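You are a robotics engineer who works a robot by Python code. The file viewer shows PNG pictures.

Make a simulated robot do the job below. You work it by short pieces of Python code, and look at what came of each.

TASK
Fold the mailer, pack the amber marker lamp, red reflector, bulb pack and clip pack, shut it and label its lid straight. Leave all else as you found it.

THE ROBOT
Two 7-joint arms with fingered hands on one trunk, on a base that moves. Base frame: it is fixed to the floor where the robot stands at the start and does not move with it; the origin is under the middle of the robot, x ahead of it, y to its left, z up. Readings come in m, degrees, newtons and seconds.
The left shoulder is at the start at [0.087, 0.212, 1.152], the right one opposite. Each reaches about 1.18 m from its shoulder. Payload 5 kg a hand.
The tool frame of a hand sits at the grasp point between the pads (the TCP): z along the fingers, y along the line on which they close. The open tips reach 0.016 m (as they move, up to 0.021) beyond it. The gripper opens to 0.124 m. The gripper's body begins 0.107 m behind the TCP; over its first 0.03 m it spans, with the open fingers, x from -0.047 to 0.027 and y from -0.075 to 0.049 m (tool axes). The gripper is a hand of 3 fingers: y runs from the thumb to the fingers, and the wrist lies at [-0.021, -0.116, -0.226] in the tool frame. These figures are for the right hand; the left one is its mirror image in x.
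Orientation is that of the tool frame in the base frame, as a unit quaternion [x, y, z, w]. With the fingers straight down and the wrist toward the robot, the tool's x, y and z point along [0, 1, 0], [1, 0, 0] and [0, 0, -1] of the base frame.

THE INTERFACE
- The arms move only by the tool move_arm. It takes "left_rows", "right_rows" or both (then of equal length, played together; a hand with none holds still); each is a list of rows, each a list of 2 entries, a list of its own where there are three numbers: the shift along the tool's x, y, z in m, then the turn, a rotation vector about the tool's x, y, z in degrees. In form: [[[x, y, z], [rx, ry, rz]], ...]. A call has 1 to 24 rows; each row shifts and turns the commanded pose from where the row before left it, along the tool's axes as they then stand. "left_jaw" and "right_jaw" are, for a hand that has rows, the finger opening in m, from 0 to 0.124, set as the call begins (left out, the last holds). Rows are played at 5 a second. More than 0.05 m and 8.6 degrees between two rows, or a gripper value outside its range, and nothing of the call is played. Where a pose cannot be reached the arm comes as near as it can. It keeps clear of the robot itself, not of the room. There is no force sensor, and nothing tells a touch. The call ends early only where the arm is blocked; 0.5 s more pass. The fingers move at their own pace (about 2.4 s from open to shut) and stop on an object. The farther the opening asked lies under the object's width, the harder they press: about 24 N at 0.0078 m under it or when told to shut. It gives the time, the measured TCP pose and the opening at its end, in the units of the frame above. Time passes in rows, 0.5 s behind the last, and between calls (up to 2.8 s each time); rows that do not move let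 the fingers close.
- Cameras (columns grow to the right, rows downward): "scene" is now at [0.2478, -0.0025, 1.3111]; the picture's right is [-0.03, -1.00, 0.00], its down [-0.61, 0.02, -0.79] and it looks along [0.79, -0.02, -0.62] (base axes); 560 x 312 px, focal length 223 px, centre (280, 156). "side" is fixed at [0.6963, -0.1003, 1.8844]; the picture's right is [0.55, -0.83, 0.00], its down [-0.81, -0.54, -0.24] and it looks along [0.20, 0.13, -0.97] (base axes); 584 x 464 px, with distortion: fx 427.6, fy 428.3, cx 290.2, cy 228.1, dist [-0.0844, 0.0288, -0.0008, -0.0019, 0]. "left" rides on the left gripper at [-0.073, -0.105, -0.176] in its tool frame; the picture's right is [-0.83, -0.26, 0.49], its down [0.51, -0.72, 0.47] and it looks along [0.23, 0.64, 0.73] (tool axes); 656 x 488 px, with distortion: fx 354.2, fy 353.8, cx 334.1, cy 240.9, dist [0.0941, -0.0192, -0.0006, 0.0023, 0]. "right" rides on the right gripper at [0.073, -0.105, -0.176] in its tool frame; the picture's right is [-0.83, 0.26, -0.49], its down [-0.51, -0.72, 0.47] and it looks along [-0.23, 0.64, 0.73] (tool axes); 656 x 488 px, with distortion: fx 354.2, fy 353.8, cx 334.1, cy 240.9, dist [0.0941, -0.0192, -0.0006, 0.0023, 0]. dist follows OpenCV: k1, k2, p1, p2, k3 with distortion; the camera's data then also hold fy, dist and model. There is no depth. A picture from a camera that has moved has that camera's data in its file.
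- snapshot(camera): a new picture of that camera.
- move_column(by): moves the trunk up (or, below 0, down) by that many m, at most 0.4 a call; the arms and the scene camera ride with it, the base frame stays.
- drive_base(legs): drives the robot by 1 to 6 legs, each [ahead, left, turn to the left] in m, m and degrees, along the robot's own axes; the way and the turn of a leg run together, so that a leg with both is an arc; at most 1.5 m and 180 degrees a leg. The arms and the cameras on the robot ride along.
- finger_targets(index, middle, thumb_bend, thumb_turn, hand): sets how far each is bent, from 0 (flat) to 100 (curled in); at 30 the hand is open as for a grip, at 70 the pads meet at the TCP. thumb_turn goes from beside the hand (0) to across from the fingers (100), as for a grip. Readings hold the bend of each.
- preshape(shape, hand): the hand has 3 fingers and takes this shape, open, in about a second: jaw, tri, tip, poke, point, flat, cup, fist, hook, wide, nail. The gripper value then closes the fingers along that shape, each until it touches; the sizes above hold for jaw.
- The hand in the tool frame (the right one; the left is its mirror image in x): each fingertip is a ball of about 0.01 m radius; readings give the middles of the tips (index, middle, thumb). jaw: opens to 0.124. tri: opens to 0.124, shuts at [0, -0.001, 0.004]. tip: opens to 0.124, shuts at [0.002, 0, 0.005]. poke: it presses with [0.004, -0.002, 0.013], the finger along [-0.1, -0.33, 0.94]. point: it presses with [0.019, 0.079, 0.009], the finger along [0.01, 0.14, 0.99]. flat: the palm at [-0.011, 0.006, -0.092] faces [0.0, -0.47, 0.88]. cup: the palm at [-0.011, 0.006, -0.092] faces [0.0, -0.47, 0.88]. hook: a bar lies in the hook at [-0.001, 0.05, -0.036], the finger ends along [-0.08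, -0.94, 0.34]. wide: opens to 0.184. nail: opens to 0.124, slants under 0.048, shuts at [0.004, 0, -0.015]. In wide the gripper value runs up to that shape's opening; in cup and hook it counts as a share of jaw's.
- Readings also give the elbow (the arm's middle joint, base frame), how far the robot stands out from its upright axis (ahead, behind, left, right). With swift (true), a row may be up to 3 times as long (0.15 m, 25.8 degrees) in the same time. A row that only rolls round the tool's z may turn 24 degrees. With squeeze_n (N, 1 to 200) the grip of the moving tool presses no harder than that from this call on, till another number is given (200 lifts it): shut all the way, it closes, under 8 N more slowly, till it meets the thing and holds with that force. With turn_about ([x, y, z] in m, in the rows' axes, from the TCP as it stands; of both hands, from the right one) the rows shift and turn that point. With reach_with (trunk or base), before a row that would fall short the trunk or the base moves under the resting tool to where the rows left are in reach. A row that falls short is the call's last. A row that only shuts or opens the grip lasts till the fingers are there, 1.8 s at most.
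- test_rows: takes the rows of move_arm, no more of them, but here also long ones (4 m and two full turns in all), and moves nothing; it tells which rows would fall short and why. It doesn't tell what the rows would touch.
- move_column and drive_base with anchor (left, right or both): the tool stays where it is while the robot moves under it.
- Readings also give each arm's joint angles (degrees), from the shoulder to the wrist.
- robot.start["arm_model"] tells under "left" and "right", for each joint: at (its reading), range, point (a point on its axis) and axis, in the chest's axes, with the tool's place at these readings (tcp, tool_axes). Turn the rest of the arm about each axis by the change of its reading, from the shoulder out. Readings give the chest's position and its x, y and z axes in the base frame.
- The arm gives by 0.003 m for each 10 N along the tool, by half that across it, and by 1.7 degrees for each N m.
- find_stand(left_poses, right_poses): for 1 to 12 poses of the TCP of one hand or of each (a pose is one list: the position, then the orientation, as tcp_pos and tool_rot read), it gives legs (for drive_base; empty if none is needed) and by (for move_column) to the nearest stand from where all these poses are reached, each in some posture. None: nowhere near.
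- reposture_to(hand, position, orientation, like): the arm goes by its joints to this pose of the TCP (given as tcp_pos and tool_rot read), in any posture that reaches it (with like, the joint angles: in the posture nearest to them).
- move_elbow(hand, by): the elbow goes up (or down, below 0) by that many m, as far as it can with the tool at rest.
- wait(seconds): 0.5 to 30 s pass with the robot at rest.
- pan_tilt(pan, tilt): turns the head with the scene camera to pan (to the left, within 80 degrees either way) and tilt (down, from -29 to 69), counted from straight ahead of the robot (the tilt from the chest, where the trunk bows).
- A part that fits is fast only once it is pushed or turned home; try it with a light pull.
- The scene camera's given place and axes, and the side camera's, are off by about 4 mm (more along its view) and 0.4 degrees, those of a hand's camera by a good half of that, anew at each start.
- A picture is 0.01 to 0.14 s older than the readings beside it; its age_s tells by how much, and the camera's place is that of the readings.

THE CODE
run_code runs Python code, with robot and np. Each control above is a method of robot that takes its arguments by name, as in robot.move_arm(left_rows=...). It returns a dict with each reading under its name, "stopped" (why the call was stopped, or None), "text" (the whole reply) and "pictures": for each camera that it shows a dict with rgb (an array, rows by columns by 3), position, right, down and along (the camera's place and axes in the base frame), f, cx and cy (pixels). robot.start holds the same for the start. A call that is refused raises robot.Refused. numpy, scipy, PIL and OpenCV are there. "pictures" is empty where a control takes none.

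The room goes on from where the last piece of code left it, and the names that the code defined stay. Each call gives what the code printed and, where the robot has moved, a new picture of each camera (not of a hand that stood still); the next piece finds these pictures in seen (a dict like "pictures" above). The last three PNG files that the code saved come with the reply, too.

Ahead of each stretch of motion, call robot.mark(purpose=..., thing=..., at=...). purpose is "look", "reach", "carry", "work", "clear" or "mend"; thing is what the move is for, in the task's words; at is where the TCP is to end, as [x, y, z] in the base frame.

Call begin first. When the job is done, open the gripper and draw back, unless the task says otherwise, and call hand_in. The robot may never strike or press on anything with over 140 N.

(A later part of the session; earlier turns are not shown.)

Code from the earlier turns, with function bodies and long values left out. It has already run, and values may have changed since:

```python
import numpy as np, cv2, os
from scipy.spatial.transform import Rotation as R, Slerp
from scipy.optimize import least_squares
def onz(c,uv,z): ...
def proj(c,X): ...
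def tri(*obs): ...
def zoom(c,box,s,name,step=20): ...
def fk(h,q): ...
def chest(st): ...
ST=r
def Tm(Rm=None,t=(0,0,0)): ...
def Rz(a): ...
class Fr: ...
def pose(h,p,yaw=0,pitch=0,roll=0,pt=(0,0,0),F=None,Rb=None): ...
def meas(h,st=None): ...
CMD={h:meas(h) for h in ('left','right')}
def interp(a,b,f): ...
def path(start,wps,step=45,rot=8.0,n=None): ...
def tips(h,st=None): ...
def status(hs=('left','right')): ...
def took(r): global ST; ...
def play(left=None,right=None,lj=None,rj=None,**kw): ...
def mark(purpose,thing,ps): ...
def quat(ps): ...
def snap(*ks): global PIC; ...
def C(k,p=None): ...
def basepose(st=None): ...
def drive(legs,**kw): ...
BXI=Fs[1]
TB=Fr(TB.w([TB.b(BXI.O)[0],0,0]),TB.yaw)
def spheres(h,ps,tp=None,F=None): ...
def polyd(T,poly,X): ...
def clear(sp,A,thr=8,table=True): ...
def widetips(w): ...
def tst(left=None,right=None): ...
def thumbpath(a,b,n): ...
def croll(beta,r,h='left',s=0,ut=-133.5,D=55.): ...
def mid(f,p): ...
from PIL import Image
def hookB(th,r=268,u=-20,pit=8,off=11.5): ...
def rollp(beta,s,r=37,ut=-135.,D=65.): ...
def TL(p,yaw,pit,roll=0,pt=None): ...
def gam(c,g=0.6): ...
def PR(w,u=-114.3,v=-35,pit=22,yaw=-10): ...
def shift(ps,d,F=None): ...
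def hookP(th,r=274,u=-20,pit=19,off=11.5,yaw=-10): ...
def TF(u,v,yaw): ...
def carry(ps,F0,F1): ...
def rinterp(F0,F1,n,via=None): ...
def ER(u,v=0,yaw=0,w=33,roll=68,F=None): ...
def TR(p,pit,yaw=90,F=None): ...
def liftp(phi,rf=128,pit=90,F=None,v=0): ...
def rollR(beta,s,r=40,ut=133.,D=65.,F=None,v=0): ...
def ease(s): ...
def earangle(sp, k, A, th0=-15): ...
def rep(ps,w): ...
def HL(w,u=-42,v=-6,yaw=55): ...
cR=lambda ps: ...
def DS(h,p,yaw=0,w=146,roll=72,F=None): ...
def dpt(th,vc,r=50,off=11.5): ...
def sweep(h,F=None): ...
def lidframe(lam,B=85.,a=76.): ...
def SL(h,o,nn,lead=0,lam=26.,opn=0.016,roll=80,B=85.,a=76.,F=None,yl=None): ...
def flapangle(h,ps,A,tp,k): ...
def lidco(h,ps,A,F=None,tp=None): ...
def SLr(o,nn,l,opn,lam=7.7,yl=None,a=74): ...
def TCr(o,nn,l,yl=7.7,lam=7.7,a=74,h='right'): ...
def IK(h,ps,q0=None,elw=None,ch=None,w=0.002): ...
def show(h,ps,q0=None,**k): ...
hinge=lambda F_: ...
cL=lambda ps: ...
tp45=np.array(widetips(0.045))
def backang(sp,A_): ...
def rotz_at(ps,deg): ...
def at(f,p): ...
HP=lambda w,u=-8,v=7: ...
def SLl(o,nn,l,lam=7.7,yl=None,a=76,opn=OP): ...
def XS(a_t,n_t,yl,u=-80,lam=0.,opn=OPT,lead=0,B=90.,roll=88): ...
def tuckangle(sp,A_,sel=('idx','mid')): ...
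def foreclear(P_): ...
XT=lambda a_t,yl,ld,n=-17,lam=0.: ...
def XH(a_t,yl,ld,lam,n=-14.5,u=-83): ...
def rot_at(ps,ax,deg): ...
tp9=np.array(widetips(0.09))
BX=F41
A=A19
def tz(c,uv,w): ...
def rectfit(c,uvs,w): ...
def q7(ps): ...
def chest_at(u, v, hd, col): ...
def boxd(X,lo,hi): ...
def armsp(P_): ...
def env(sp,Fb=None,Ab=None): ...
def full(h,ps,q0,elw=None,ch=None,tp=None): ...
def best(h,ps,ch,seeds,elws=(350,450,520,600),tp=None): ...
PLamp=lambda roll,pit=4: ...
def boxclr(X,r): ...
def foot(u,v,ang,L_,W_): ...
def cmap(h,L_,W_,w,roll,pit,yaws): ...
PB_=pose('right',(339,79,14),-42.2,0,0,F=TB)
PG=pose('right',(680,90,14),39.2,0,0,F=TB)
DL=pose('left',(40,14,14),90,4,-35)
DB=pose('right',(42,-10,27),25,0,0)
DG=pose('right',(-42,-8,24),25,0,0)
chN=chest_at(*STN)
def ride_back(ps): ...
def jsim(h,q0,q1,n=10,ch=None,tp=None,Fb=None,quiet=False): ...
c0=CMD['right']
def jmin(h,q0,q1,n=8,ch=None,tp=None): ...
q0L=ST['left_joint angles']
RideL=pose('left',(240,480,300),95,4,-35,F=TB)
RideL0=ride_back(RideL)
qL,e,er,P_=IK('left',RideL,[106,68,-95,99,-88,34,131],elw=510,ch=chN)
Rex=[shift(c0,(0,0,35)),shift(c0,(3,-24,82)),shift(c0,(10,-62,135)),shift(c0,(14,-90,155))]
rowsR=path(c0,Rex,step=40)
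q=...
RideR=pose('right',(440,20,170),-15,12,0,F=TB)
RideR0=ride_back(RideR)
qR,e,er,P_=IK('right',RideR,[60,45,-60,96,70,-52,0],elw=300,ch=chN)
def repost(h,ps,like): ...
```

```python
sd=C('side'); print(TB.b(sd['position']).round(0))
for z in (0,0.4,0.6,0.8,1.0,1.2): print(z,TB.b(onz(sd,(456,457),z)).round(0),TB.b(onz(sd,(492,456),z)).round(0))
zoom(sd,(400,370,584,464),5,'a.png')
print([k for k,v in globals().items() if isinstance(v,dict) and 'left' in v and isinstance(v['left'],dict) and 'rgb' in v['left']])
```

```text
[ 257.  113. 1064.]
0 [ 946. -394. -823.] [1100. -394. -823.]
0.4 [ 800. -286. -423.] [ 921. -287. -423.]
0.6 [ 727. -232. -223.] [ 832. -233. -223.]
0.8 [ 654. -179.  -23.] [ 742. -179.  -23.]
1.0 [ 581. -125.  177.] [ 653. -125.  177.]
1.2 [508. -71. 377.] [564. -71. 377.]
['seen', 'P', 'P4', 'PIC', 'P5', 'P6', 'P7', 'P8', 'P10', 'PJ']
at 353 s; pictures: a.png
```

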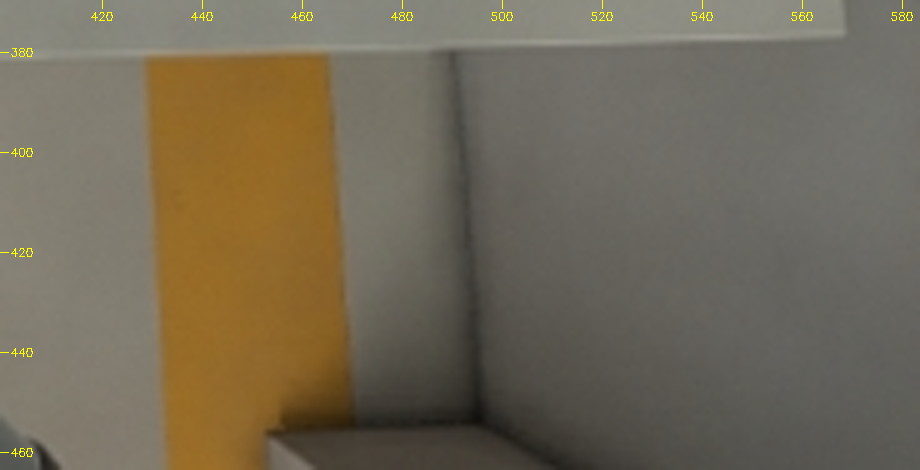

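```python
_env=env
def env(sp,Fb=None,Ab=None):
    o=_env(sp,Fb,Ab); X,r,n=sp; d=np.minimum(boxd(X,(935,-900,-900),(1200,-385,2000)),1100-X[:,0])-r; o['pillar']=(int(round(d.min())),str(n[d.argmin()])); return o
q0R=np.array(ST['right_joint angles']); cp_,cr_=chest(ST)
def dev(h,q0,q1):
    P_=np.array([fk(h,np.array(q0)*(1-f)+np.array(q1)*f)[0] for f in np.linspace(0,1,17)]); d=P_[-1]-P_[0]; t=np.clip((P_-P_[0])@d/(d@d),0,1); return round(1000*np.linalg.norm(P_-P_[0]-t[:,None]*d,axis=1).max())
for tcp,yaw,pit in (((470,110,170),0,15),((440,120,170),-10,20),((400,130,170),-15,25),((500,130,180),15,25)):
    ps=pose('right',tcp,yaw,pit,0,F=TB)
    for ew in (120,200,280):
        q,e,P_,sp=full('right',ps,[50,25,-50,110,30,-60,40],ew,chN); ev=env(sp)
        print(tcp,ew,q.round(0).astype(int).tolist(),round(e),P_[3].round(0),'pil',ev['pillar'][0],'card',ev['card'][0],'tab',ev['table'][0],'dev',dev('right',q0R,q),'boxclr',round(jmin('right',q0R,q)),TB.b(ride_back(ps)[0]).round(0))
for nm_,ps in (('blue',PB_),('green',PG),('dB',DB),('dG',DG)):
    for ew in (150,220,300):
        q,e,P_,sp=full('right',ps,[55,27,-48,87,59,-61,-21],ew,chN); ev=env(sp); print(nm_,ew,q.round(0).astype(int).tolist(),round(e),P_[3].round(0),'pil',ev['pillar'][0],'tab',ev['table'])
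```

```text
(470, 110, 170) 120 [36, 26, -36, 131, 18, -79, 24] 0 [ 658. -395.  120.] pil 202 card 162 tab 198 dev 253 boxclr 20 [-16. -13. 170.]
(470, 110, 170) 200 [49, 37, -51, 131, 21, -74, 40] 0 [ 750. -383.  200.] pil 110 card 162 tab 198 dev 219 boxclr 26 [-16. -13. 170.]
(470, 110, 170) 280 [63, 43, -67, 131, 21, -69, 54] 0 [ 805. -363.  280.] pil 57 card 162 tab 198 dev 196 boxclr 33 [-16. -13. 170.]
(440, 120, 170) 120 [38, 25, -46, 132, 1, -81, 40] 0 [ 652. -378.  120.] pil 208 card 162 tab 192 dev 229 boxclr 44 [-47. -16. 170.]
(440, 120, 170) 200 [52, 34, -61, 132, 5, -80, 56] 0 [ 740. -348.  200.] pil 124 card 162 tab 192 dev 204 boxclr 49 [-47. -16. 170.]
(440, 120, 170) 280 [67, 38, -77, 132, 7, -79, 70] 0 [ 790. -316.  280.] pil 86 card 162 tab 192 dev 189 boxclr 56 [-47. -16. 170.]
(400, 130, 170) 120 [41, 22, -56, 131, -12, -84, 50] 0 [ 641. -352.  120.] pil 221 card 161 tab 187 dev 203 boxclr 67 [-88. -24. 170.]
(400, 130, 170) 200 [56, 29, -71, 131, -7, -86, 66] 0 [ 722. -306.  200.] pil 153 card 161 tab 187 dev 188 boxclr 61 [-88. -24. 170.]
(400, 130, 170) 280 [70, 32, -85, 131, -3, -88, 79] 0 [ 764. -263.  280.] pil 135 card 161 tab 187 dev 181 boxclr 59 [-88. -24. 170.]
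(500, 130, 180) 120 [32, 29, -26, 126, 38, -61, 2] 0 [ 666. -434.  120.] pil 194 card 147 tab 197 dev 231 boxclr 0 [  3.  18. 180.]
(500, 130, 180) 200 [43, 41, -42, 126, 35, -51, 18] 0 [ 759. -436.  200.] pil 101 card 147 tab 197 dev 183 boxclr 11 [  3.  18. 180.]
(500, 130, 180) 280 [56, 49, -59, 126, 31, -43, 34] 0 [ 816. -424.  280.] pil 44 card 147 tab 197 dev 150 boxclr 22 [  3.  18. 180.]
blue 150 [52, 17, -77, 117, 3, -108, 89] 0 [ 634. -268.  150.] pil 248 tab (47, 'idx1')
blue 220 [65, 19, -90, 117, 14, -106, 103] 0 [ 676. -213.  220.] pil 236 tab (47, 'idx1')
blue 300 [78, 18, -102, 117, 25, -102, 116] 0 [ 694. -157.  300.] pil 256 tab (47, 'idx1')
green 150 [38, 32, -21, 96, 64, -79, -44] 0 [ 704. -415.  150.] pil 153 tab (47, 'idx1')
green 220 [46, 43, -39, 96, 74, -65, -39] 0 [ 776. -429.  220.] pil 84 tab (47, 'idx1')
green 300 [60, 51, -61, 96, 83, -52, -36] 0 [ 827. -421.  300.] pil 33 tab (47, 'idx1')
dB 150 [54, 4, -73, 102, 30, -71, 15] 0 [ 545. -198.  150.] pil 358 tab (60, 'idx1')
dB 220 [66, 6, -86, 102, 35, -64, 28] 0 [ 593. -146.  220.] pil 341 tab (60, 'idx1')
dB 300 [79, 6, -98, 102, 39, -56, 40] 0 [614. -98. 300.] pil 346 tab (60, 'idx1')
dG 150 [53, -3, -79, 100, 25, -72, 22] 0 [ 492. -177.  150.] pil 409 tab (57, 'idx1')
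dG 220 [66, -2, -90, 100, 31, -65, 35] 0 [ 534. -118.  220.] pil 394 tab (57, 'idx1')
dG 300 [79, -3, -101, 100, 36, -58, 48] 0 [549. -68. 300.] pil 397 tab (57, 'idx1')
at 353 s; pictures: none, as the robot has not moved
```

```python
RideR=pose('right',(420,110,175),-15,22,0,F=TB); RideR0=ride_back(RideR)
qR,e,P_,sp=full('right',RideR,[56,29,-71,131,-7,-86,66],220,chN); print(qR.round(0),e,dev('right',q0R,qR),round(jmin('right',q0R,qR)))
def leg_to(u,v,hd):
    T0=basepose(); d=(np.linalg.inv(T0)@np.r_[TB.w(np.array([u,v,0.])),1])[:2]; th=np.radians(TB.yaw+90+hd-ST['robot x, y, heading'][2])
    V=np.eye(2) if abs(th)<1e-6 else np.array([[np.sin(th),-(1-np.cos(th))],[1-np.cos(th),np.sin(th)]])/th
    a=np.linalg.solve(V,d); return [round(float(a[0]),3),round(float(a[1]),3),round(float(np.degrees(th)),1)]
def ridesim(leg,qs,n=6,tp=None):
    T0=basepose(); cp_,cr_=chest(ST)
    for f in np.linspace(0,1,n+1):
        th=np.radians(leg[2])*f; V=np.eye(2) if abs(th)<1e-6 else np.array([[np.sin(th),-(1-np.cos(th))],[1-np.cos(th),np.sin(th)]])/th
        D=T0@Tm(Rz(np.degrees(th)),np.r_[V@np.array(leg[:2])*f,0])@np.linalg.inv(T0); ch=(D[:3,:3]@cp_+D[:3,3],D[:3,:3]@cr_)
        print(round(f,2),'base',TB.b((D@T0)[:3,3])[:2].round(0),end=' ')
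        for h,qq in qs.items():
            x,Rm,pts,_=fk(h,qq); ps=(ch[0]+ch[1]@x,ch[1]@Rm); P_=TB.b(ch[0]+pts@ch[1].T); a=armsp(P_); s=spheres(h,ps,tp45 if tp is None else tp,F=TB); ev=env((np.r_[a[0],s[0]],np.r_[a[1],s[1]],np.r_[a[2],s[2]]))
            print(h,TB.b(ps[0]).round(0),'box',ev['box'][0],'card',ev['card'][0],'pil',ev['pillar'][0],end=' | ')
        print()
LEG=leg_to(200,-400,-28); print(LEG); ridesim(LEG,{'left':ST['left_joint angles'],'right':qR})
```

```text
[ 58.  33. -71. 134.  -1. -88.  67.] 1.6059678890857285e-13 200 61
[0.25, -0.185, -24.9]
0.0 base [ -43. -589.] left [-381.  226.  301.] box 281 card 685 pil 1116 | right [-60. -33. 177.] box 108 card 490 pil 455 | 
0.17 base [  -9. -551.] left [-287.  287.  301.] box 212 card 584 pil 1078 | right [ 14.   6. 177.] box 83 card 411 pil 402 | 
0.33 base [  28. -515.] left [-188.  341.  301.] box 177 card 481 pil 1035 | right [ 92.  39. 177.] box 76 card 337 pil 348 | 
0.5 base [  68. -481.] left [-86. 388. 301.] box 185 card 376 pil 990 | right [171.  66. 177.] box 66 card 272 pil 294 | 
0.67 base [ 110. -451.] left [ 19. 427. 301.] box 170 card 272 pil 941 | right [253.  88. 177.] box 90 card 224 pil 239 | 
0.83 base [ 154. -424.] left [127. 459. 301.] box 176 card 169 pil 892 | right [335. 103. 177.] box 138 card 197 pil 184 | 
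1.0 base [ 200. -400.] left [237. 482. 301.] box 180 card 78 pil 802 | right [419. 113. 177.] box 207 card 175 pil 129 |
at 353 s; pictures: none, as the robot has not moved
```

```python
RideR=pose('right',(405,122,178),-15,25,0,F=TB); RideR0=ride_back(RideR)
qR,e,P_,sp=full('right',RideR,[56,29,-71,131,-7,-86,66],215,chN); print(qR.round(0),e,dev('right',q0R,qR),round(jmin('right',q0R,qR)))
mark('reach','bulb pack',RideR0)
repost('right',RideR0,qR)
print(np.round(ST['right_joint angles']),TB.b(ST['right_elbow']).round(0))
ridesim(LEG,{'right':ST['right_joint angles']},n=4)
snap(); PRE={k:C(k) for k in ('side','scene')}
```

```text
[ 58.  31. -73. 133.  -6. -87.  68.] 2.5908873739115145e-12 188 62
[ 59.  31. -74. 133.  -6. -88.  68.] [ 403. -272.  219.]
0.0 base [ -43. -589.] right [-80. -29. 177.] box 115 card 494 pil 472 | 
0.25 base [   9. -532.] right [ 34.  29. 177.] box 71 card 385 pil 391 | 
0.5 base [  68. -481.] right [153.  74. 177.] box 61 card 278 pil 309 | 
0.75 base [ 132. -437.] right [276. 106. 177.] box 96 card 205 pil 226 | 
1.0 base [ 200. -400.] right [403. 124. 177.] box 191 card 169 pil 142 |
at 358 s; pictures: scene, right, side
```

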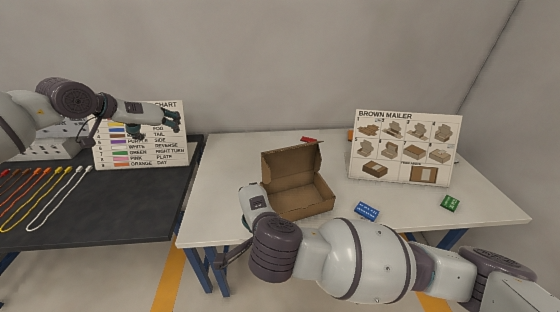

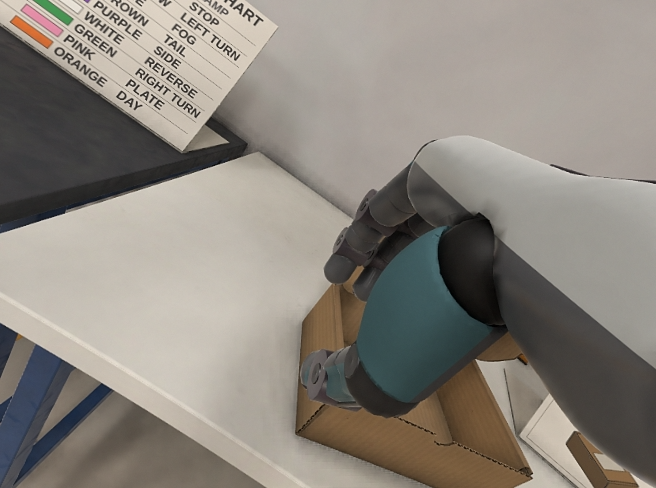

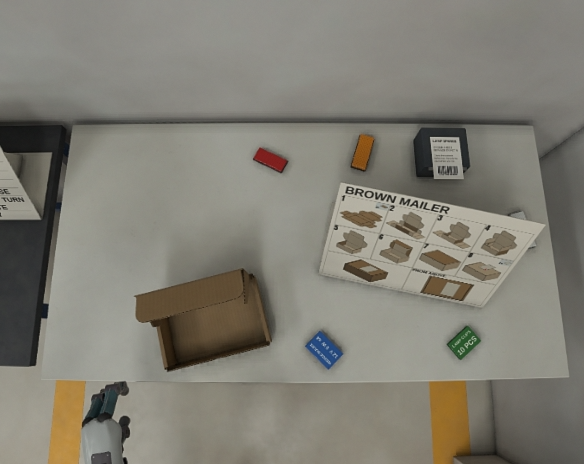

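```python
mark('reach','amber marker lamp',RideL)
drive([LEG])
print(ST['robot x, y, heading'],TB.b(np.r_[ST['robot x, y, heading'][:2],0]).round(0),ST['robot x, y, heading'][2]-TB.yaw-90,ST['stands out'])
status()
snap()
```

```text
[0.2334, -0.3345, 4.9] [ 193. -403. -823.] -29.321460991875007 [0.844, 0.26, 0.724, 0.511]
left tcp [252.3 274.6 300.5] err [-2.8 -3.8  0.5] [-0.1 -0.   0.4] w 0.0857 wide [42.0, 43.0, 43.0, 99.0] elb [-320.   57.  498.] q [ 99.  69. -86.  99. -90.  37. 131.]
   tips [[301.1, 252.5, 295.7], [305.5, 271.1, 308.5], [203.2, 295.8, 293.4]]
right tcp [ 315.2 -114.   178.4] err [-0.5 -2.9  0.4] [-0.  -0.1  0.3] w 0.0456 wide [55.0, 56.0, 55.0, 100.0] elb [ 522. -606.  218.] q [ 59.  31. -74. 133.  -6. -88.  68.]
   tips [[323.1, -82.9, 187.1], [345.1, -96.0, 187.2], [300.7, -139.0, 160.3]]
at 361 s; pictures: scene, right, left, side
```

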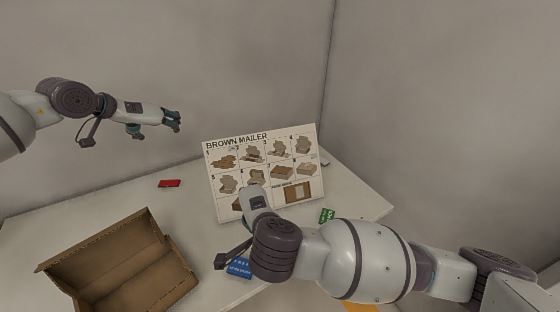

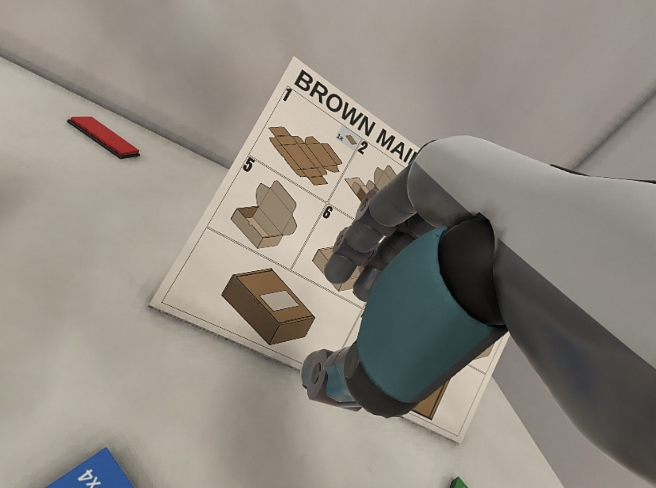

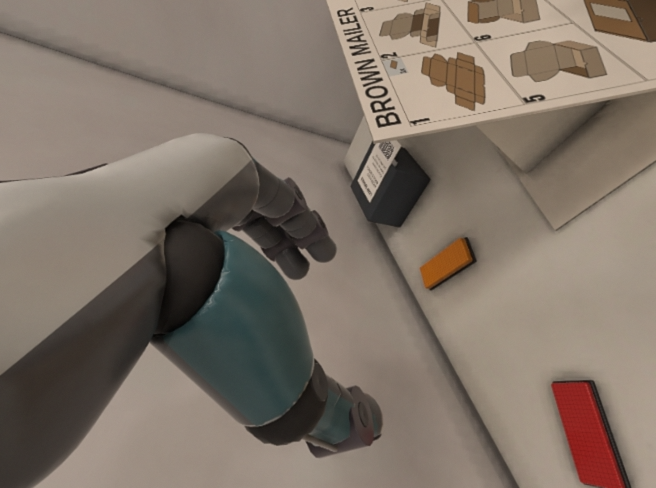

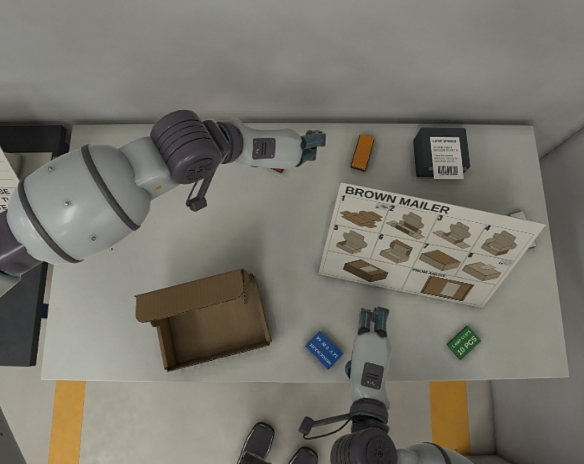

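```python
lc=C('left'); rc=C('right'); sc=C('scene'); sd=C('side')
a=zoom(lc,(400,220,500,300),6,'t1.jpg',step=10); b=zoom(lc,(540,370,640,488),4,'t2.jpg',step=10); im=np.zeros((480,1000,3),np.uint8); im[:,:600]=a; im[:472,600:]=b; Image.fromarray(im).save('a.png')
a=zoom(rc,(55,100,155,170),6,'t1.jpg',step=10); b=zoom(lc,(335,110,440,235),3,'t2.jpg',step=20); im=np.zeros((420,915,3),np.uint8); im[:,:600]=a; im[:375,600:]=b; Image.fromarray(im).save('b.png')
zoom(sd,(305,170,560,320),4,'c.png',step=20)
```

```text
at 361 s; pictures: a.png, b.png, c.png
```

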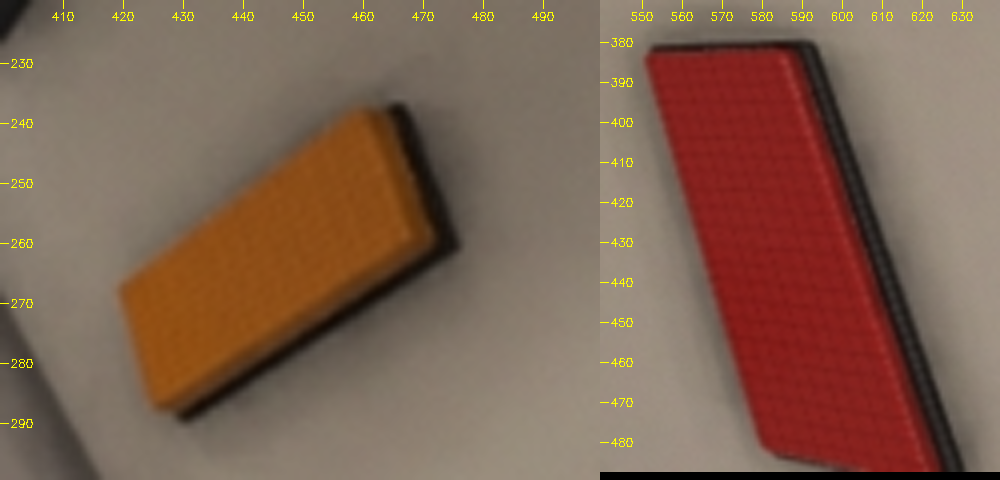

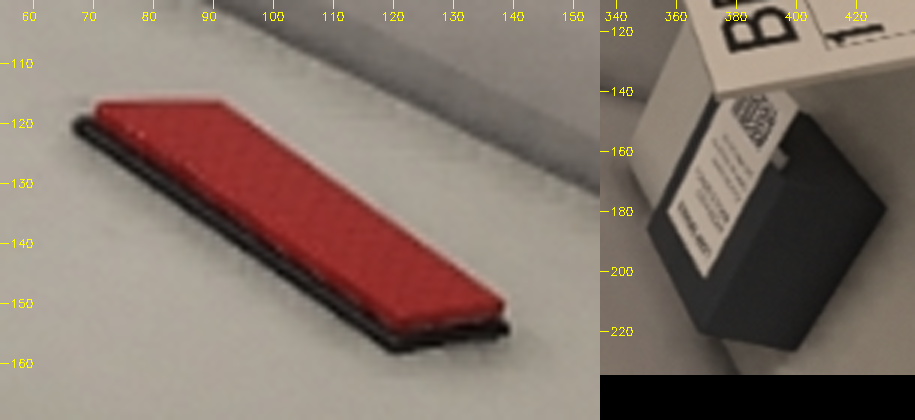

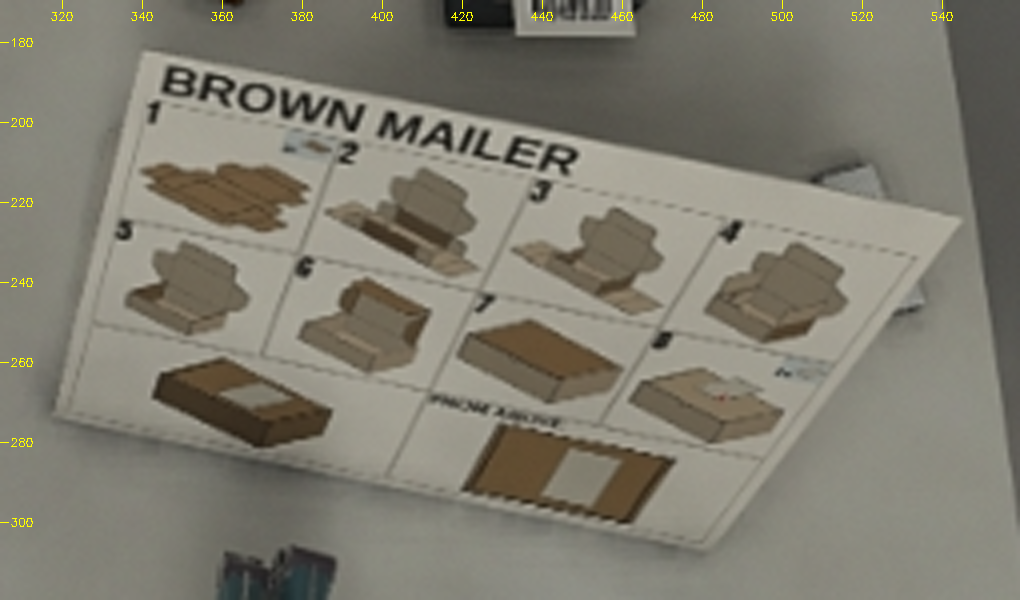

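```python
sd0=PRE['side']
def register(PTS,verbose=True):
    c0=TB.w(np.array([250,250,0.]))
    def mv(c,x):
        Rr=Rz(x[2]); d=dict(c); d['position']=c0+Rr@(np.array(c['position'])-c0)+TB.R@np.r_[x[:2],0]/1000
        for k in ('right','down','along'): d[k]=Rr@np.array(c[k])
        return d
    def solve(x):
        s=mv(C('side'),x); out={}; r=[]
        for k,ob in PTS.items():
            ob=[(s if c is None else c,uv) for c,uv in ob]; X=tri(*ob)[0]; out[k]=X
            rr=np.concatenate([proj(c,X)[0]-uv for c,uv in ob]); r.append(rr)
        return out,r
    x=least_squares(lambda x:np.concatenate(solve(x)[1]),np.zeros(3),loss='soft_l1',diff_step=None,x_scale=[1,1,.1]).x
    out,r=solve(x); Rr=Rz(x[2]); f=lambda F:Fr(c0+Rr@(F.O-c0)+TB.R@np.r_[x[:2],0]/1000,F.yaw+x[2])
    print('shift',x.round(2))
    if verbose:
        T2=f(TB)
        for (k,X),rr in zip(out.items(),r): print(k,T2.b(X).round(1),np.abs(rr).max().round(1))
    return f
PTS={'cTL':[(None,(340.3,182.3)),(lc,(373.5,140.5)),(rc,(295,57)),(sc,(201.5,140.5))],'cBL':[(None,(318,272.5)),(rc,(148,305)),(sc,(219,223))],'cBR':[(None,(481.5,307)),(rc,(459,443))],'cTR':[(None,(545,224)),(sc,(315,122.5))],
'lFL':[(None,(351.9,165.3)),(lc,(467,259))],'lFR':[(None,(365.5,168.3)),(lc,(459,237.5))],'lBR':[(None,(374,137)),(lc,(419.3,267.5))],'lBL':[(None,(360,134)),(lc,(425,287.5))],
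'rBR':[(None,(287.5,160.5)),(lc,(551,383.5)),(rc,(138,149.5))],'rFR':[(None,(281,171)),(lc,(585.5,383)),(rc,(119.7,151.3))],'rBL':[(None,(259.5,147)),(lc,(580,482)),(rc,(91.5,116.3))],'rFL':[(None,(253.3,157.5)),(rc,(70.5,116.5))],
'blue':[(None,(319.3,330.3)),(rc,(106,448))],'labBL':[(None,(429.7,136.7)),(lc,(369.7,202))],'labBR':[(None,(458.7,137)),(lc,(357,179.7))],'labFL':[(None,(433.7,178.3)),(lc,(401.3,146))],
'boxLL':[(None,(133.5,294.5)),(sc,(36,270))] }
del PTS['boxLL']
fD=register(PTS)
```

```text
shift [ 4.22 -3.26 -0.39]
cTL [359.3 407.7 262.8] 2.3
cBL [327.5 264.4  -1.6] 1.2
cBR [737.3 174.5  -0.9] 0.1
cTR [770.3 320.3 261.3] 1.3
lFL [420.9 546.5  12.7] 0.5
lFR [457.2 538.1  10.4] 0.0
lBR [484.9 628.1  10.4] 0.3
lBL [446.4 634.9  14.8] 0.1
rBR [249.3 562.1   6.5] 1.0
rFR [232.6 532.    6.6] 1.1
rBL [175.8 601.4   5.7] 1.3
rFL [160.2 570.6   5.6] 0.3
blue [328.4 122.2   8.5] 0.6
labBL [615.3 599.7  73.1] 0.2
labBR [690.5 598.9  75.2] 0.2
labFL [616.3 487.6  70.3] 0.3
at 361 s; pictures: none, as the robot has not moved
```

```python
def applyD(f):
    global TB,BX,BXI
    TB,BX,BXI=f(TB),f(BX),f(BXI)
applyD(fD)
CARD=np.array([(327.5,264.4,-2),(737.3,174.5,-2),(770.3,320.3,262),(359.3,407.7,263)],float)
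e1=(CARD[1]-CARD[0]); e1/=np.linalg.norm(e1); e2=CARD[3]-CARD[0]; e2-=e1*(e2@e1); e2/=np.linalg.norm(e2)
TCARD=np.eye(4); TCARD[:3,:3]=np.c_[e1,e2,np.cross(e1,e2)]; TCARD[:3,3]=CARD[0]; PCARD=[tuple(((c_-CARD[0])@TCARD[:3,:3])[:2]) for c_ in CARD]
def tipsT(h,ps,opn,F=None):
    F=F or TB; return F.b(ps[0]+(np.array(widetips(opn))*([1,1,1] if h=='right' else [-1,1,1]))@ps[1].T/1000)
def grasp(h,c,yaw,pit,roll,opn,low,sel=(0,2),F=None):
    F=F or TB; ps=pose(h,(c[0],c[1],0),yaw,pit,roll,F=F); t=tipsT(h,ps,opn,F)
    mid=(t[list(sel[:-1])].mean(0)+t[2])/2; d=np.r_[np.array(c[:2])-mid[:2],low-t[:,2].min()]; return (ps[0]+F.R@d/1000,ps[1])
shT=lambda ps,d:(ps[0]+TB.R@np.array(d,float)/1000,ps[1])
GL=grasp('left',(452.4,586.9),106.7,4,-35,0.039,9.5)
print(tipsT('left',GL,0.039).round(1),tipsT('left',GL,0.065).round(1))
def sim(h,rows,opn,q=None,Fb=None,every=1):
    for i,p in enumerate(rows):
        q,e,P_,sp=full(h,p,ST[h+'_joint angles'] if q is None else q,None,None,np.array(widetips(opn)))
        if i%every==0 or i==len(rows)-1:
            ev=env(sp,Fb); print(TB.b(p[0]).round(0),q.round(0).astype(int).tolist(),round(e),'el',P_[3].round(0),'box',ev['box'],'card',ev['card'],'tab',ev['table'][0],'pil',ev['pillar'][0],'wall',ev['wall'][0])
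    return q
hov=shT(GL,(-6,-4,50)); mid=shT(GL,(-75,-35,150))
rows=path(CMD['left'],[mid,hov],step=45)
sim('left',rows+[GL],0.065); print(tst(left=rows+path(hov,[GL])))
```

```text
[[480.2 575.4   9.5]
 [485.  594.9  23.5]
 [424.6 598.4  11.4]] [[492.6 571.7  10.4]
 [497.4 591.2  24.4]
 [412.2 602.1  10.5]]
[272. 496. 273.] [97, 64, -85, 93, -87, 35, 125] 0 el [-225.  138.  486.] box (165, 'cam') card (61, 'idx1') tab 298 pil 763 wall 185
[299. 510. 246.] [94, 60, -85, 89, -84, 34, 119] 0 el [-197.  153.  472.] box (155, 'cam') card (49, 'idx1') tab 271 pil 738 wall 170
[326. 525. 219.] [92, 56, -84, 83, -80, 34, 112] 0 el [-166.  166.  455.] box (143, 'fore') card (45, 'idx1') tab 243 pil 712 wall 154
[353. 540. 192.] [89, 52, -82, 77, -76, 34, 105] 0 el [-133.  176.  436.] box (123, 'fore') card (43, 'palm') tab 216 pil 686 wall 137
[379. 554. 164.] [87, 47, -80, 70, -73, 35, 98] 0 el [-96. 183. 415.] box (100, 'fore') card (58, 'palm') tab 189 pil 660 wall 122
[402. 564. 131.] [85, 42, -79, 64, -71, 35, 94] 0 el [-63. 186. 396.] box (74, 'upper') card (72, 'palm') tab 156 pil 638 wall 112
[424. 574.  99.] [83, 38, -77, 57, -70, 35, 89] 0 el [-27. 186. 376.] box (49, 'upper') card (76, 'wrist') tab 124 pil 615 wall 102
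[447. 584.  66.] [81, 32, -75, 49, -67, 35, 83] 0 el [ 15. 182. 357.] box (26, 'upper') card (68, 'wrist') tab 91 pil 593 wall 92
[453. 588.  16.] [78, 27, -72, 40, -64, 36, 74] 0 el [ 51. 171. 330.] box (-6, 'upper') card (60, 'fore') tab 41 pil 587 wall 88
every row is in reach
at 361 s; pictures: scene, side
```

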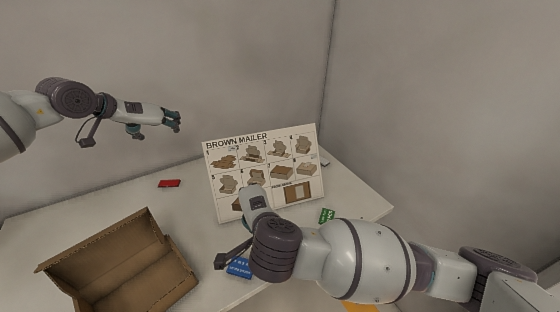

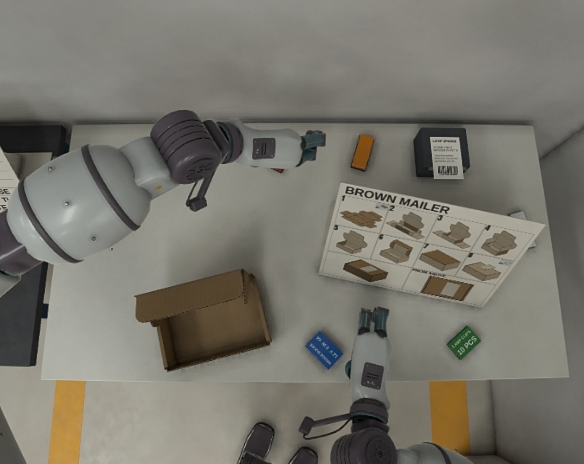

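```python
for ew in (430,450,470):
    q,e,P_,sp=full('left',hov,[91,27,-112,45,-15,27,56],ew,None,np.array(widetips(0.065))); print(ew,q.round(0),round(e),P_[3].round(0),env(sp))
qH,e,P_,sp=full('left',hov,[91,27,-112,45,-15,27,56],450,None,np.array(widetips(0.065)))
jsim('left',ST['left_joint angles'],qH,n=8,tp=tp9); print(dev('left',ST['left_joint angles'],qH))
sim('left',[shT(GL,(0,0,25)),GL],0.065,qH)
```

```text
430 [  95.   32. -109.   49.  -28.   26.   67.] 0 [ 29. 202. 430.] {'card': (68, 'wrist'), 'wall': (92, 'th3'), 'disp': (84, 'mid2'), 'box': (85, 'fore'), 'table': (91, 'idx1'), 'pillar': (593, 'mid2')}
450 [  98.   30. -118.   49.  -13.   25.   59.] 0 [ 40. 205. 450.] {'card': (68, 'wrist'), 'wall': (92, 'th3'), 'disp': (84, 'mid2'), 'box': (95, 'fore'), 'table': (91, 'idx1'), 'pillar': (593, 'mid2')}
470 [ 102.   28. -128.   49.    4.   25.   50.] 0 [ 54. 207. 470.] {'card': (68, 'wrist'), 'wall': (92, 'th3'), 'disp': (84, 'mid2'), 'box': (103, 'fore'), 'table': (91, 'idx1'), 'pillar': (593, 'mid2')}
0.0 tcp [243. 477. 300.] wr [104. 379. 489.] el [-255.  119.  499.] box (178, 'cam') card 77 tab 327
0.1 tcp [274. 484. 255.] wr [129. 408. 449.] el [-222.  141.  492.] box (158, 'cam') card 43 tab 285
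0.2 tcp [304. 491. 213.] wr [154. 432. 411.] el [-187.  159.  485.] box (143, 'cam') card 26 tab 245
0.4 tcp [331. 500. 176.] wr [179. 452. 374.] el [-151.  175.  479.] box (137, 'cam') card 21 tab 209
0.5 tcp [357. 510. 142.] wr [202. 469. 340.] el [-114.  187.  473.] box (134, 'fore') card 35 tab 175
0.6 tcp [381. 524. 114.] wr [224. 483. 310.] el [-76. 197. 466.] box (122, 'fore') card 57 tab 146
0.8 tcp [403. 541.  91.] wr [246. 495. 285.] el [-37. 203. 461.] box (110, 'fore') card 77 tab 122
0.9 tcp [425. 561.  75.] wr [268. 505. 267.] el [  1. 206. 455.] box (101, 'fore') card 76 tab 105
1.0 tcp [447. 584.  66.] wr [291. 514. 255.] el [ 40. 205. 450.] box (95, 'fore') card 68 tab 93
37
[453. 588.  41.] [95, 28, -116, 43, -12, 27, 57] 0 el [ 58. 200. 426.] box (74, 'fore') card (61, 'fore') tab 66 pil 587 wall 88
[453. 588.  16.] [92, 27, -114, 40, -11, 28, 54] 0 el [ 69. 195. 404.] box (54, 'fore') card (57, 'fore') tab 41 pil 587 wall 88
at 361 s; pictures: none, as the robot has not moved
```

```python
mid=shT(GL,(-105,-32,170)); mid=(mid[0],interp(CMD['left'],GL,.7)[1])
rows=path(CMD['left'],[mid],step=45)
qm=sim('left',rows,0.075)
jsim('left',qm,qH,n=4,tp=np.array(widetips(0.065)))
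mark('reach','amber marker lamp',GL)
play(left=rows,lj=0.065)
print(np.round(ST['left_joint angles']),TB.b(ST['left_elbow']).round(0))
repost('left',hov,qH)
def statT(h):
    p,Rm=meas(h); print(h,'tcp',TB.b(p).round(1),'err',((p-CMD[h][0])@TB.R*1000).round(1),'w',ST[h+'_width'],ST[h+'_bend'],'elb',TB.b(ST[h+'_elbow']).round(0),'q',np.round(ST[h+'_joint angles']),'tips',TB.b(BX.w(tips(h))).round(1).tolist())
statT('left')
snap(); lc=C('left')
LAMP=np.array([[420.9,546.5,12],[457.2,538.1,12],[484.9,628.1,12],[446.4,634.9,12]])
def mk(c,X,name,box=None,s=1):
    box=box or (0,0,c['rgb'].shape[1],c['rgb'].shape[0]); im=zoom(c,box,s,'t.jpg',step=20 if s>1 else 50); q=(proj(c,X)-box[:2]+.5)*s
    cv2.polylines(im,[np.int32(q*16)],True,(0,255,0),1,cv2.LINE_AA,4); Image.fromarray(im).save(name)
mk(lc,TB.w(LAMP),'a.png',(280,180,560,440),3)
```

```text
[271. 500. 272.] [96, 64, -85, 93, -87, 35, 125] 0 el [-224.  139.  486.] box (166, 'cam') card (63, 'idx1') tab 297 pil 762 wall 181
[297. 519. 243.] [94, 60, -85, 87, -83, 34, 118] 0 el [-194.  154.  470.] box (158, 'fore') card (56, 'idx1') tab 269 pil 738 wall 161
[322. 537. 215.] [92, 55, -83, 81, -79, 34, 111] 0 el [-161.  167.  452.] box (141, 'fore') card (54, 'palm') tab 241 pil 712 wall 141
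[348. 556. 186.] [89, 51, -81, 74, -75, 34, 104] 0 el [-125.  178.  432.] box (120, 'fore') card (59, 'palm') tab 212 pil 687 wall 121
0.0 tcp [348. 556. 186.] wr [196. 477. 375.] el [-125.  178.  432.] box (120, 'fore') card 59 tab 211
0.2 tcp [386. 543. 135.] wr [228. 486. 326.] el [-84. 190. 432.] box (112, 'fore') card 59 tab 163
0.5 tcp [414. 543.  97.] wr [254. 493. 288.] el [-42. 198. 435.] box (100, 'fore') card 74 tab 126
0.8 tcp [434. 556.  73.] wr [274. 502. 264.] el [ -1. 203. 441.] box (93, 'fore') card 70 tab 102
1.0 tcp [447. 584.  66.] wr [291. 514. 255.] el [ 40. 205. 450.] box (95, 'fore') card 68 tab 91
[ 89.  51. -81.  75. -76.  34. 105.] [-130.  177.  432.]
left tcp [447.4 585.   66.6] err [0.8 1.1 0.2] w 0.0651 [49.0, 49.0, 49.0, 100.0] elb [ 37. 205. 451.] q [  98.   31. -117.   49.  -15.   25.   60.] tips [[487.2, 568.9, 60.0], [492.0, 588.2, 74.1], [407.6, 599.5, 59.4]]
at 365 s; pictures: scene, left, side, a.png
```

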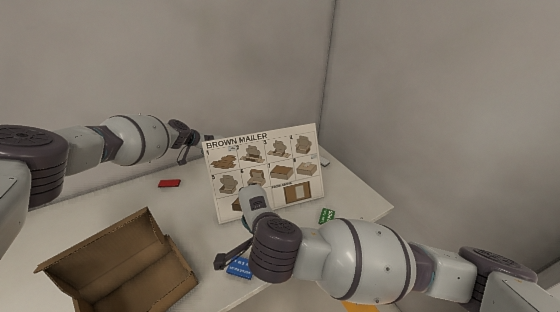

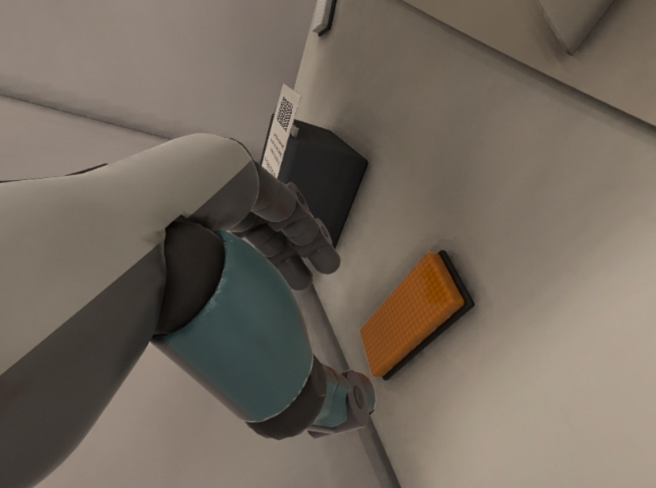

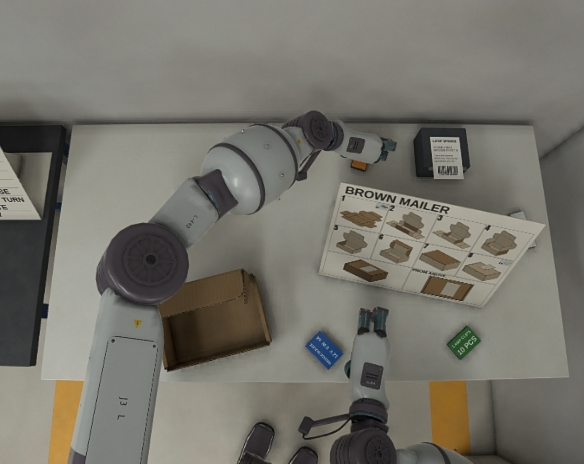

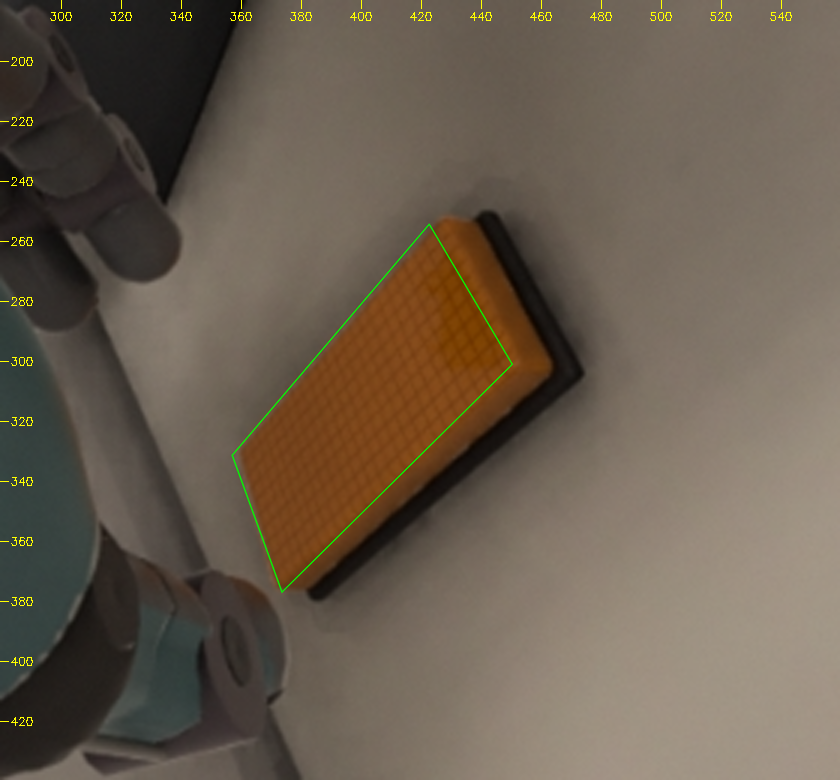

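```python
LAB1=C('left')
off=(meas('left')[0]-CMD['left'][0])@TB.R*1000
G=shT(GL,-off+[0,0,0.5])
play(left=[shT(G,(-2,-1,22)),shT(G,(0,0,6)),G])
statT('left')
play(left=[G],lj=0.028)
statT('left')
mark('carry','amber marker lamp',DL)
play(left=[shT(G,(0,0,8)),shT(G,(-4,-2,25)),shT(G,(-10,-5,50))])
statT('left')
snap(); zoom(C('left'),(250,180,530,440),3,'a.png')
```

```text
left tcp [451.1 588.2  15.9] err [-0.6  1.3 -0.8] w 0.0651 [49.0, 49.0, 49.0, 100.0] elb [ 62. 196. 401.] q [  92.   27. -113.   40.  -14.   28.   56.] tips [[490.9, 572.1, 9.3], [495.7, 591.4, 23.4], [411.3, 602.7, 8.7]]
left tcp [451.6 588.2  16.3] err [-0.1  1.3 -0.4] w 0.03 [60.0, 62.0, 60.0, 100.0] elb [ 62. 196. 401.] q [  92.   27. -113.   40.  -14.   28.   56.] tips [[474.1, 577.6, 8.5], [477.5, 596.0, 21.9], [426.6, 597.8, 11.5]]
left tcp [443.6 582.6  65.8] err [ 1.9  0.7 -0.9] w 0.0288 [59.0, 64.0, 60.0, 100.0] elb [ 30. 206. 449.] q [  98.   32. -117.   50.  -16.   24.   61.] tips [[468.1, 571.9, 57.6], [466.5, 590.7, 72.1], [418.7, 592.2, 61.0]]
at 369 s; pictures: scene, left, side, a.png
```

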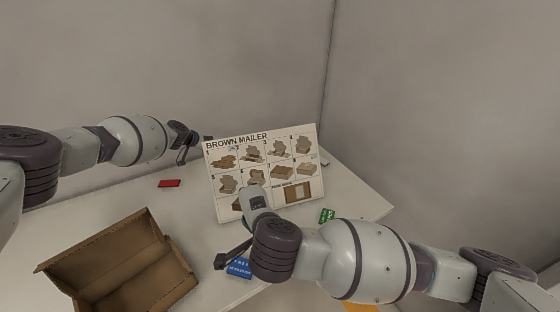

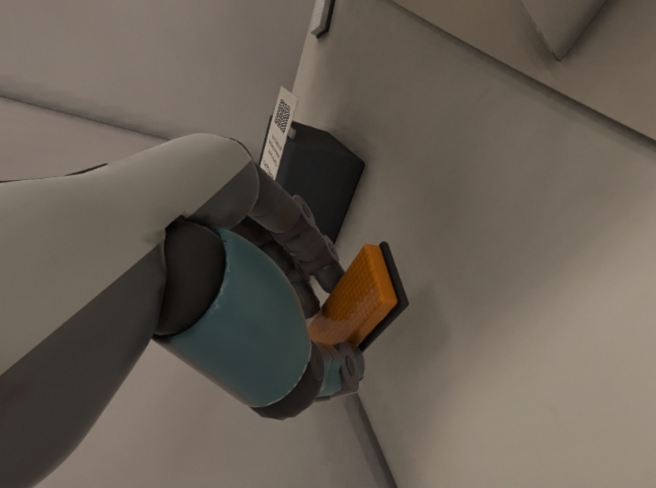

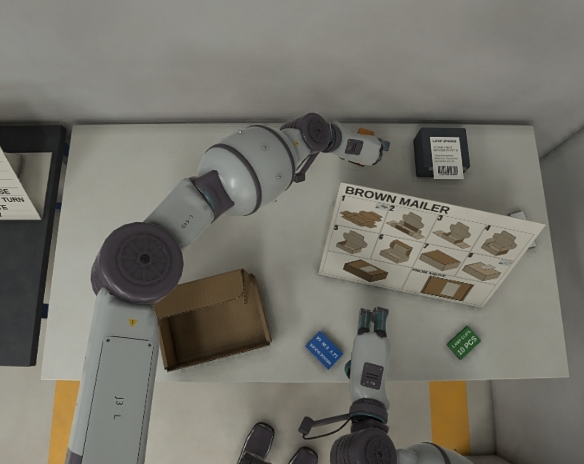

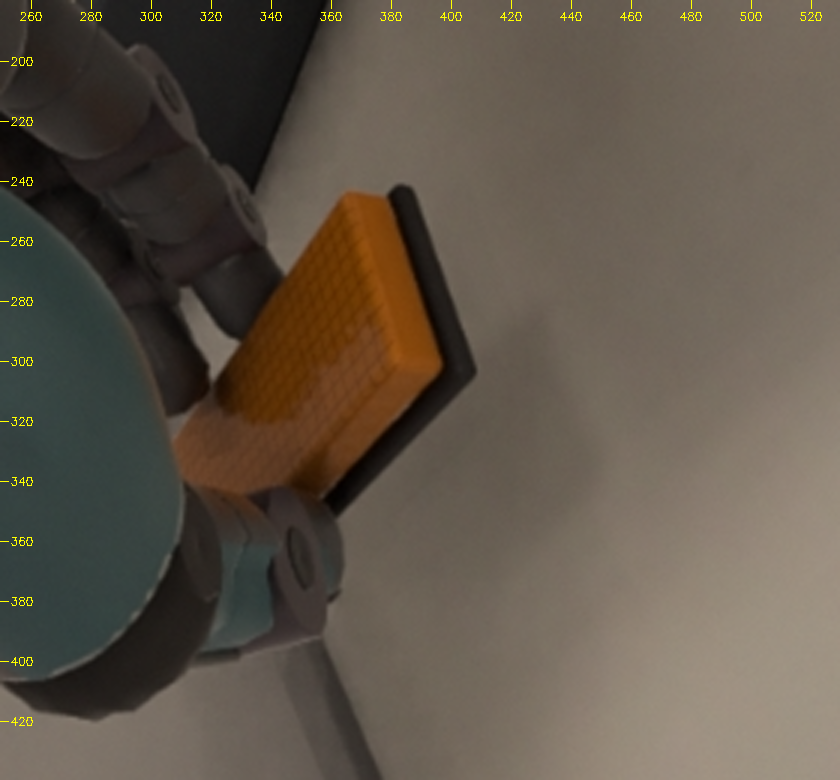

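```python
lc=C('left')
def objfit(obs,ps0):
    def mk_(x): return (ps0[0]+ps0[1]@x[:3]/1000,ps0[1]@R.from_rotvec(np.radians(x[3:])).as_matrix())
    def res(x):
        p=mk_(x); return np.r_[np.concatenate([proj(c,p[0]+p[1]@np.array(X)/1000)[0]-uv for c,uv,X in obs]),x*0.15]
    s=least_squares(res,np.zeros(6)); print('obj d',s.x.round(1),'res',np.abs(s.fun[:-6]).max().round(1)); return mk_(s.x)
# object frame: origin bottom centre, x along length (toward the back), z up
OL0=(TB.w(np.array([452.4,586.9,-2.]))+(meas('left')[0]-TB.w(np.array([451.6,588.2,16.3]))),TB.R@Rz(73.3))
OL=objfit([(lc,(365,244),(-47,-18.5,14)),(lc,(383,300),(-47,18.5,14)),(lc,(386.5,241),(-49,-20.5,0)),(lc,(408.5,304),(-49,20.5,0))],OL0)
def inhand(h,ob):
    p,Rm=meas(h); return (Rm.T@(ob[0]-p),Rm.T@ob[1])
def handfor(ih,ob):
    Rm=ob[1]@ih[1].T; return (ob[0]-Rm@ih[0],Rm)
def objat(ih,ps): return (ps[0]+ps[1]@ih[0],ps[1]@ih[1])
def objsp(ob,dims,F=None):
    F=F or BX; L_,W_,H_=dims; g=np.array([[x,y,z] for x in np.linspace(-L_/2,L_/2,7) for y in (-W_/2,0,W_/2) for z in (0,H_)]); return F.b(ob[0]+g@ob[1].T/1000)
ihL=inhand('left',OL); print(TB.b(OL[0]).round(1),(TB.R.T@OL[1]).round(2))
DLo=(BX.w(np.array([40,14,0.6])),BX.R@Rz(90)); DL=handfor(ihL,DLo)
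print(BX.b(DL[0]).round(1),tipsT('left',DL,0.036,BX).round(1),clear(spheres('left',DL,np.array(widetips(.048))),A,15,table=False))
```

```text
obj d [ 3.3 -1.4 -3.3 -0.2 -0.2 -3.6] res 0.8
[446.7 584.   44.2] [[ 0.35 -0.94 -0.  ]
 [ 0.94  0.35 -0.  ]
 [ 0.   -0.    1.  ]]
[37.7 11.7 22.3] [[66.4  9.3 15.1]
 [64.3 29.3 29.1]
 [ 9.4 11.9 17.6]] [(6, 'base', 'idx3'), (7, 'base', 'th3'), (8, 'iR', 'idx1'), (9, 'iR', 'idx2'), (11, 'iR', 'mid1'), (11, 'iR', 'mid2'), (11, 'sR', 'mid1'), (12, 'sR', 'mid2'), (13, 'eFR', 'idx1'), (13, 'eFR', 'idx2')]
at 369 s; pictures: none, as the robot has not moved
```

```python
DL=handfor(ihL,(BX.w(np.array([37,14,0.])),BX.R@Rz(88))); DL=shift(DL,(0,0,19-BX.b(DL[0])[2]))
c0=CMD['left']
def at(f,p,F): return (F.w(np.array(p,float)),interp(c0,DL,f)[1])
wps=[at(.1,(365,558,165),TB),at(.3,(265,470,280),TB),at(.6,(175,270,330),TB),at(.9,(55,-45,305),BX),at(1,(36,-72,215),BX),at(1,(35,-45,125),BX),at(1,(35,-8,85),BX),shift(DL,(0,-2,25))]
rows=path(c0,wps,step=46)
q=None; tpg=np.array(widetips(0.036))
for p in rows:
    q,e,P_,sp=full('left',p,ST['left_joint angles'] if q is None else q,None,None,tpg); ev=env(sp); X=objsp(objat(ihL,p),(98,41,14)); Xt=TB.b(BX.w(X))
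    print(TB.b(p[0]).round(0),q.round(0).astype(int).tolist(),round(e),'el',P_[3].round(0),'box',ev['box'],'card',ev['card'][0],'obj',round(boxclr(X,0)),round(polyd(TCARD,PCARD,Xt).min()))
print(len(rows),tst(left=rows[:24]))
```

```text
[415. 574. 101.] [103, 37, -121, 60, -17, 21, 64] 0 el [ -9. 210. 488.] box (123, 'fore') card 80 obj 355 190
[388. 565. 136.] [109, 41, -125, 67, -18, 19, 68] 0 el [-42. 208. 524.] box (150, 'fore') card 72 obj 335 162
[361. 555. 169.] [115, 44, -130, 73, -18, 17, 71] 0 el [-73. 200. 560.] box (165, 'cam') card 58 obj 317 132
[336. 533. 198.] [123, 47, -136, 81, -19, 13, 75] 0 el [-102.  188.  598.] box (147, 'cam') card 40 obj 289 99
[311. 510. 227.] [131, 49, -143, 88, -19, 10, 78] 0 el [-128.  172.  635.] box (141, 'cam') card 41 obj 259 74
[286. 488. 256.] [136, 53, -145, 95, -40, 10, 99] 0 el [-165.  152.  651.] box (146, 'cam') card 44 obj 231 68
[262. 463. 282.] [141, 58, -145, 101, -66, 12, 124] 0 el [-206.  130.  653.] box (154, 'cam') card 61 obj 201 82
[244. 423. 292.] [145, 63, -145, 109, -91, 16, 148] 0 el [-245.  108.  644.] box (140, 'cam') card 73 obj 161 93
[226. 384. 302.] [147, 70, -143, 116, -105, 22, 160] 0 el [-284.   84.  622.] box (130, 'cam') card 100 obj 124 107
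[208. 344. 311.] [150, 76, -142, 123, -112, 28, 167] 0 el [-317.   58.  597.] box (121, 'th2') card 132 obj 94 127
[191. 305. 321.] [152, 82, -142, 129, -116, 35, 170] 0 el [-345.   32.  568.] box (102, 'th3') card 168 obj 77 156
[174. 265. 329.] [144, 88, -130, 136, -117, 43, 170] 2 el [-369.    3.  528.] box (88, 'th3') card 204 obj 62 190
[164. 222. 322.] [161, 95, -145, 141, -119, 48, 170] 8 el [-387.  -27.  485.] box (60, 'idx3') card 234 obj 39 217
[153. 179. 315.] [162, 96, -145, 142, -113, 51, 170] 30 el [-388.  -30.  480.] box (38, 'th3') card 264 obj 32 246
[143. 136. 308.] [164, 98, -145, 142, -106, 56, 168] 56 el [-390.  -36.  467.] box (43, 'th3') card 295 obj 25 277
[136. 108. 284.] [161, 101, -145, 142, -104, 56, 165] 73 el [-396.  -55.  442.] box (46, 'mid3') card 309 obj 2 291
[130.  94. 242.] [153, 105, -145, 142, -109, 49, 162] 81 el [-407.  -88.  420.] box (51, 'mid3') card 303 obj 30 287
[125.  88. 200.] [142, 107, -145, 142, -120, 38, 163] 79 el [-418. -117.  423.] box (61, 'mid3') card 291 obj 39 277
[122. 101. 158.] [132, 108, -145, 142, -136, 29, 170] 58 el [-426. -133.  436.] box (49, 'mid3') card 268 obj 35 257
[117. 117. 117.] [129, 109, -145, 142, -141, 28, 170] 46 el [-430. -144.  439.] box (38, 'mid3') card 244 obj 20 238
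[110. 146.  85.] [127, 106, -145, 139, -142, 26, 170] 52 el [-426. -126.  450.] box (21, 'mid2') card 221 obj 25 225
[105. 163.  44.] [123, 100, -145, 132, -139, 19, 170] 58 el [-413.  -82.  473.] box (7, 'fore') card 203 obj 15 217
22 left hand would fall short: row 14, 15, 16, 17 (row 14: joint 4 at its end (1 is at the shoulder); short by 0.035 m and 2.0 degrees; another posture of the arm reaches the last pose; with reach_with the robot looks for a place from which the rows are in reach)
at 369 s; pictures: scene, side
```

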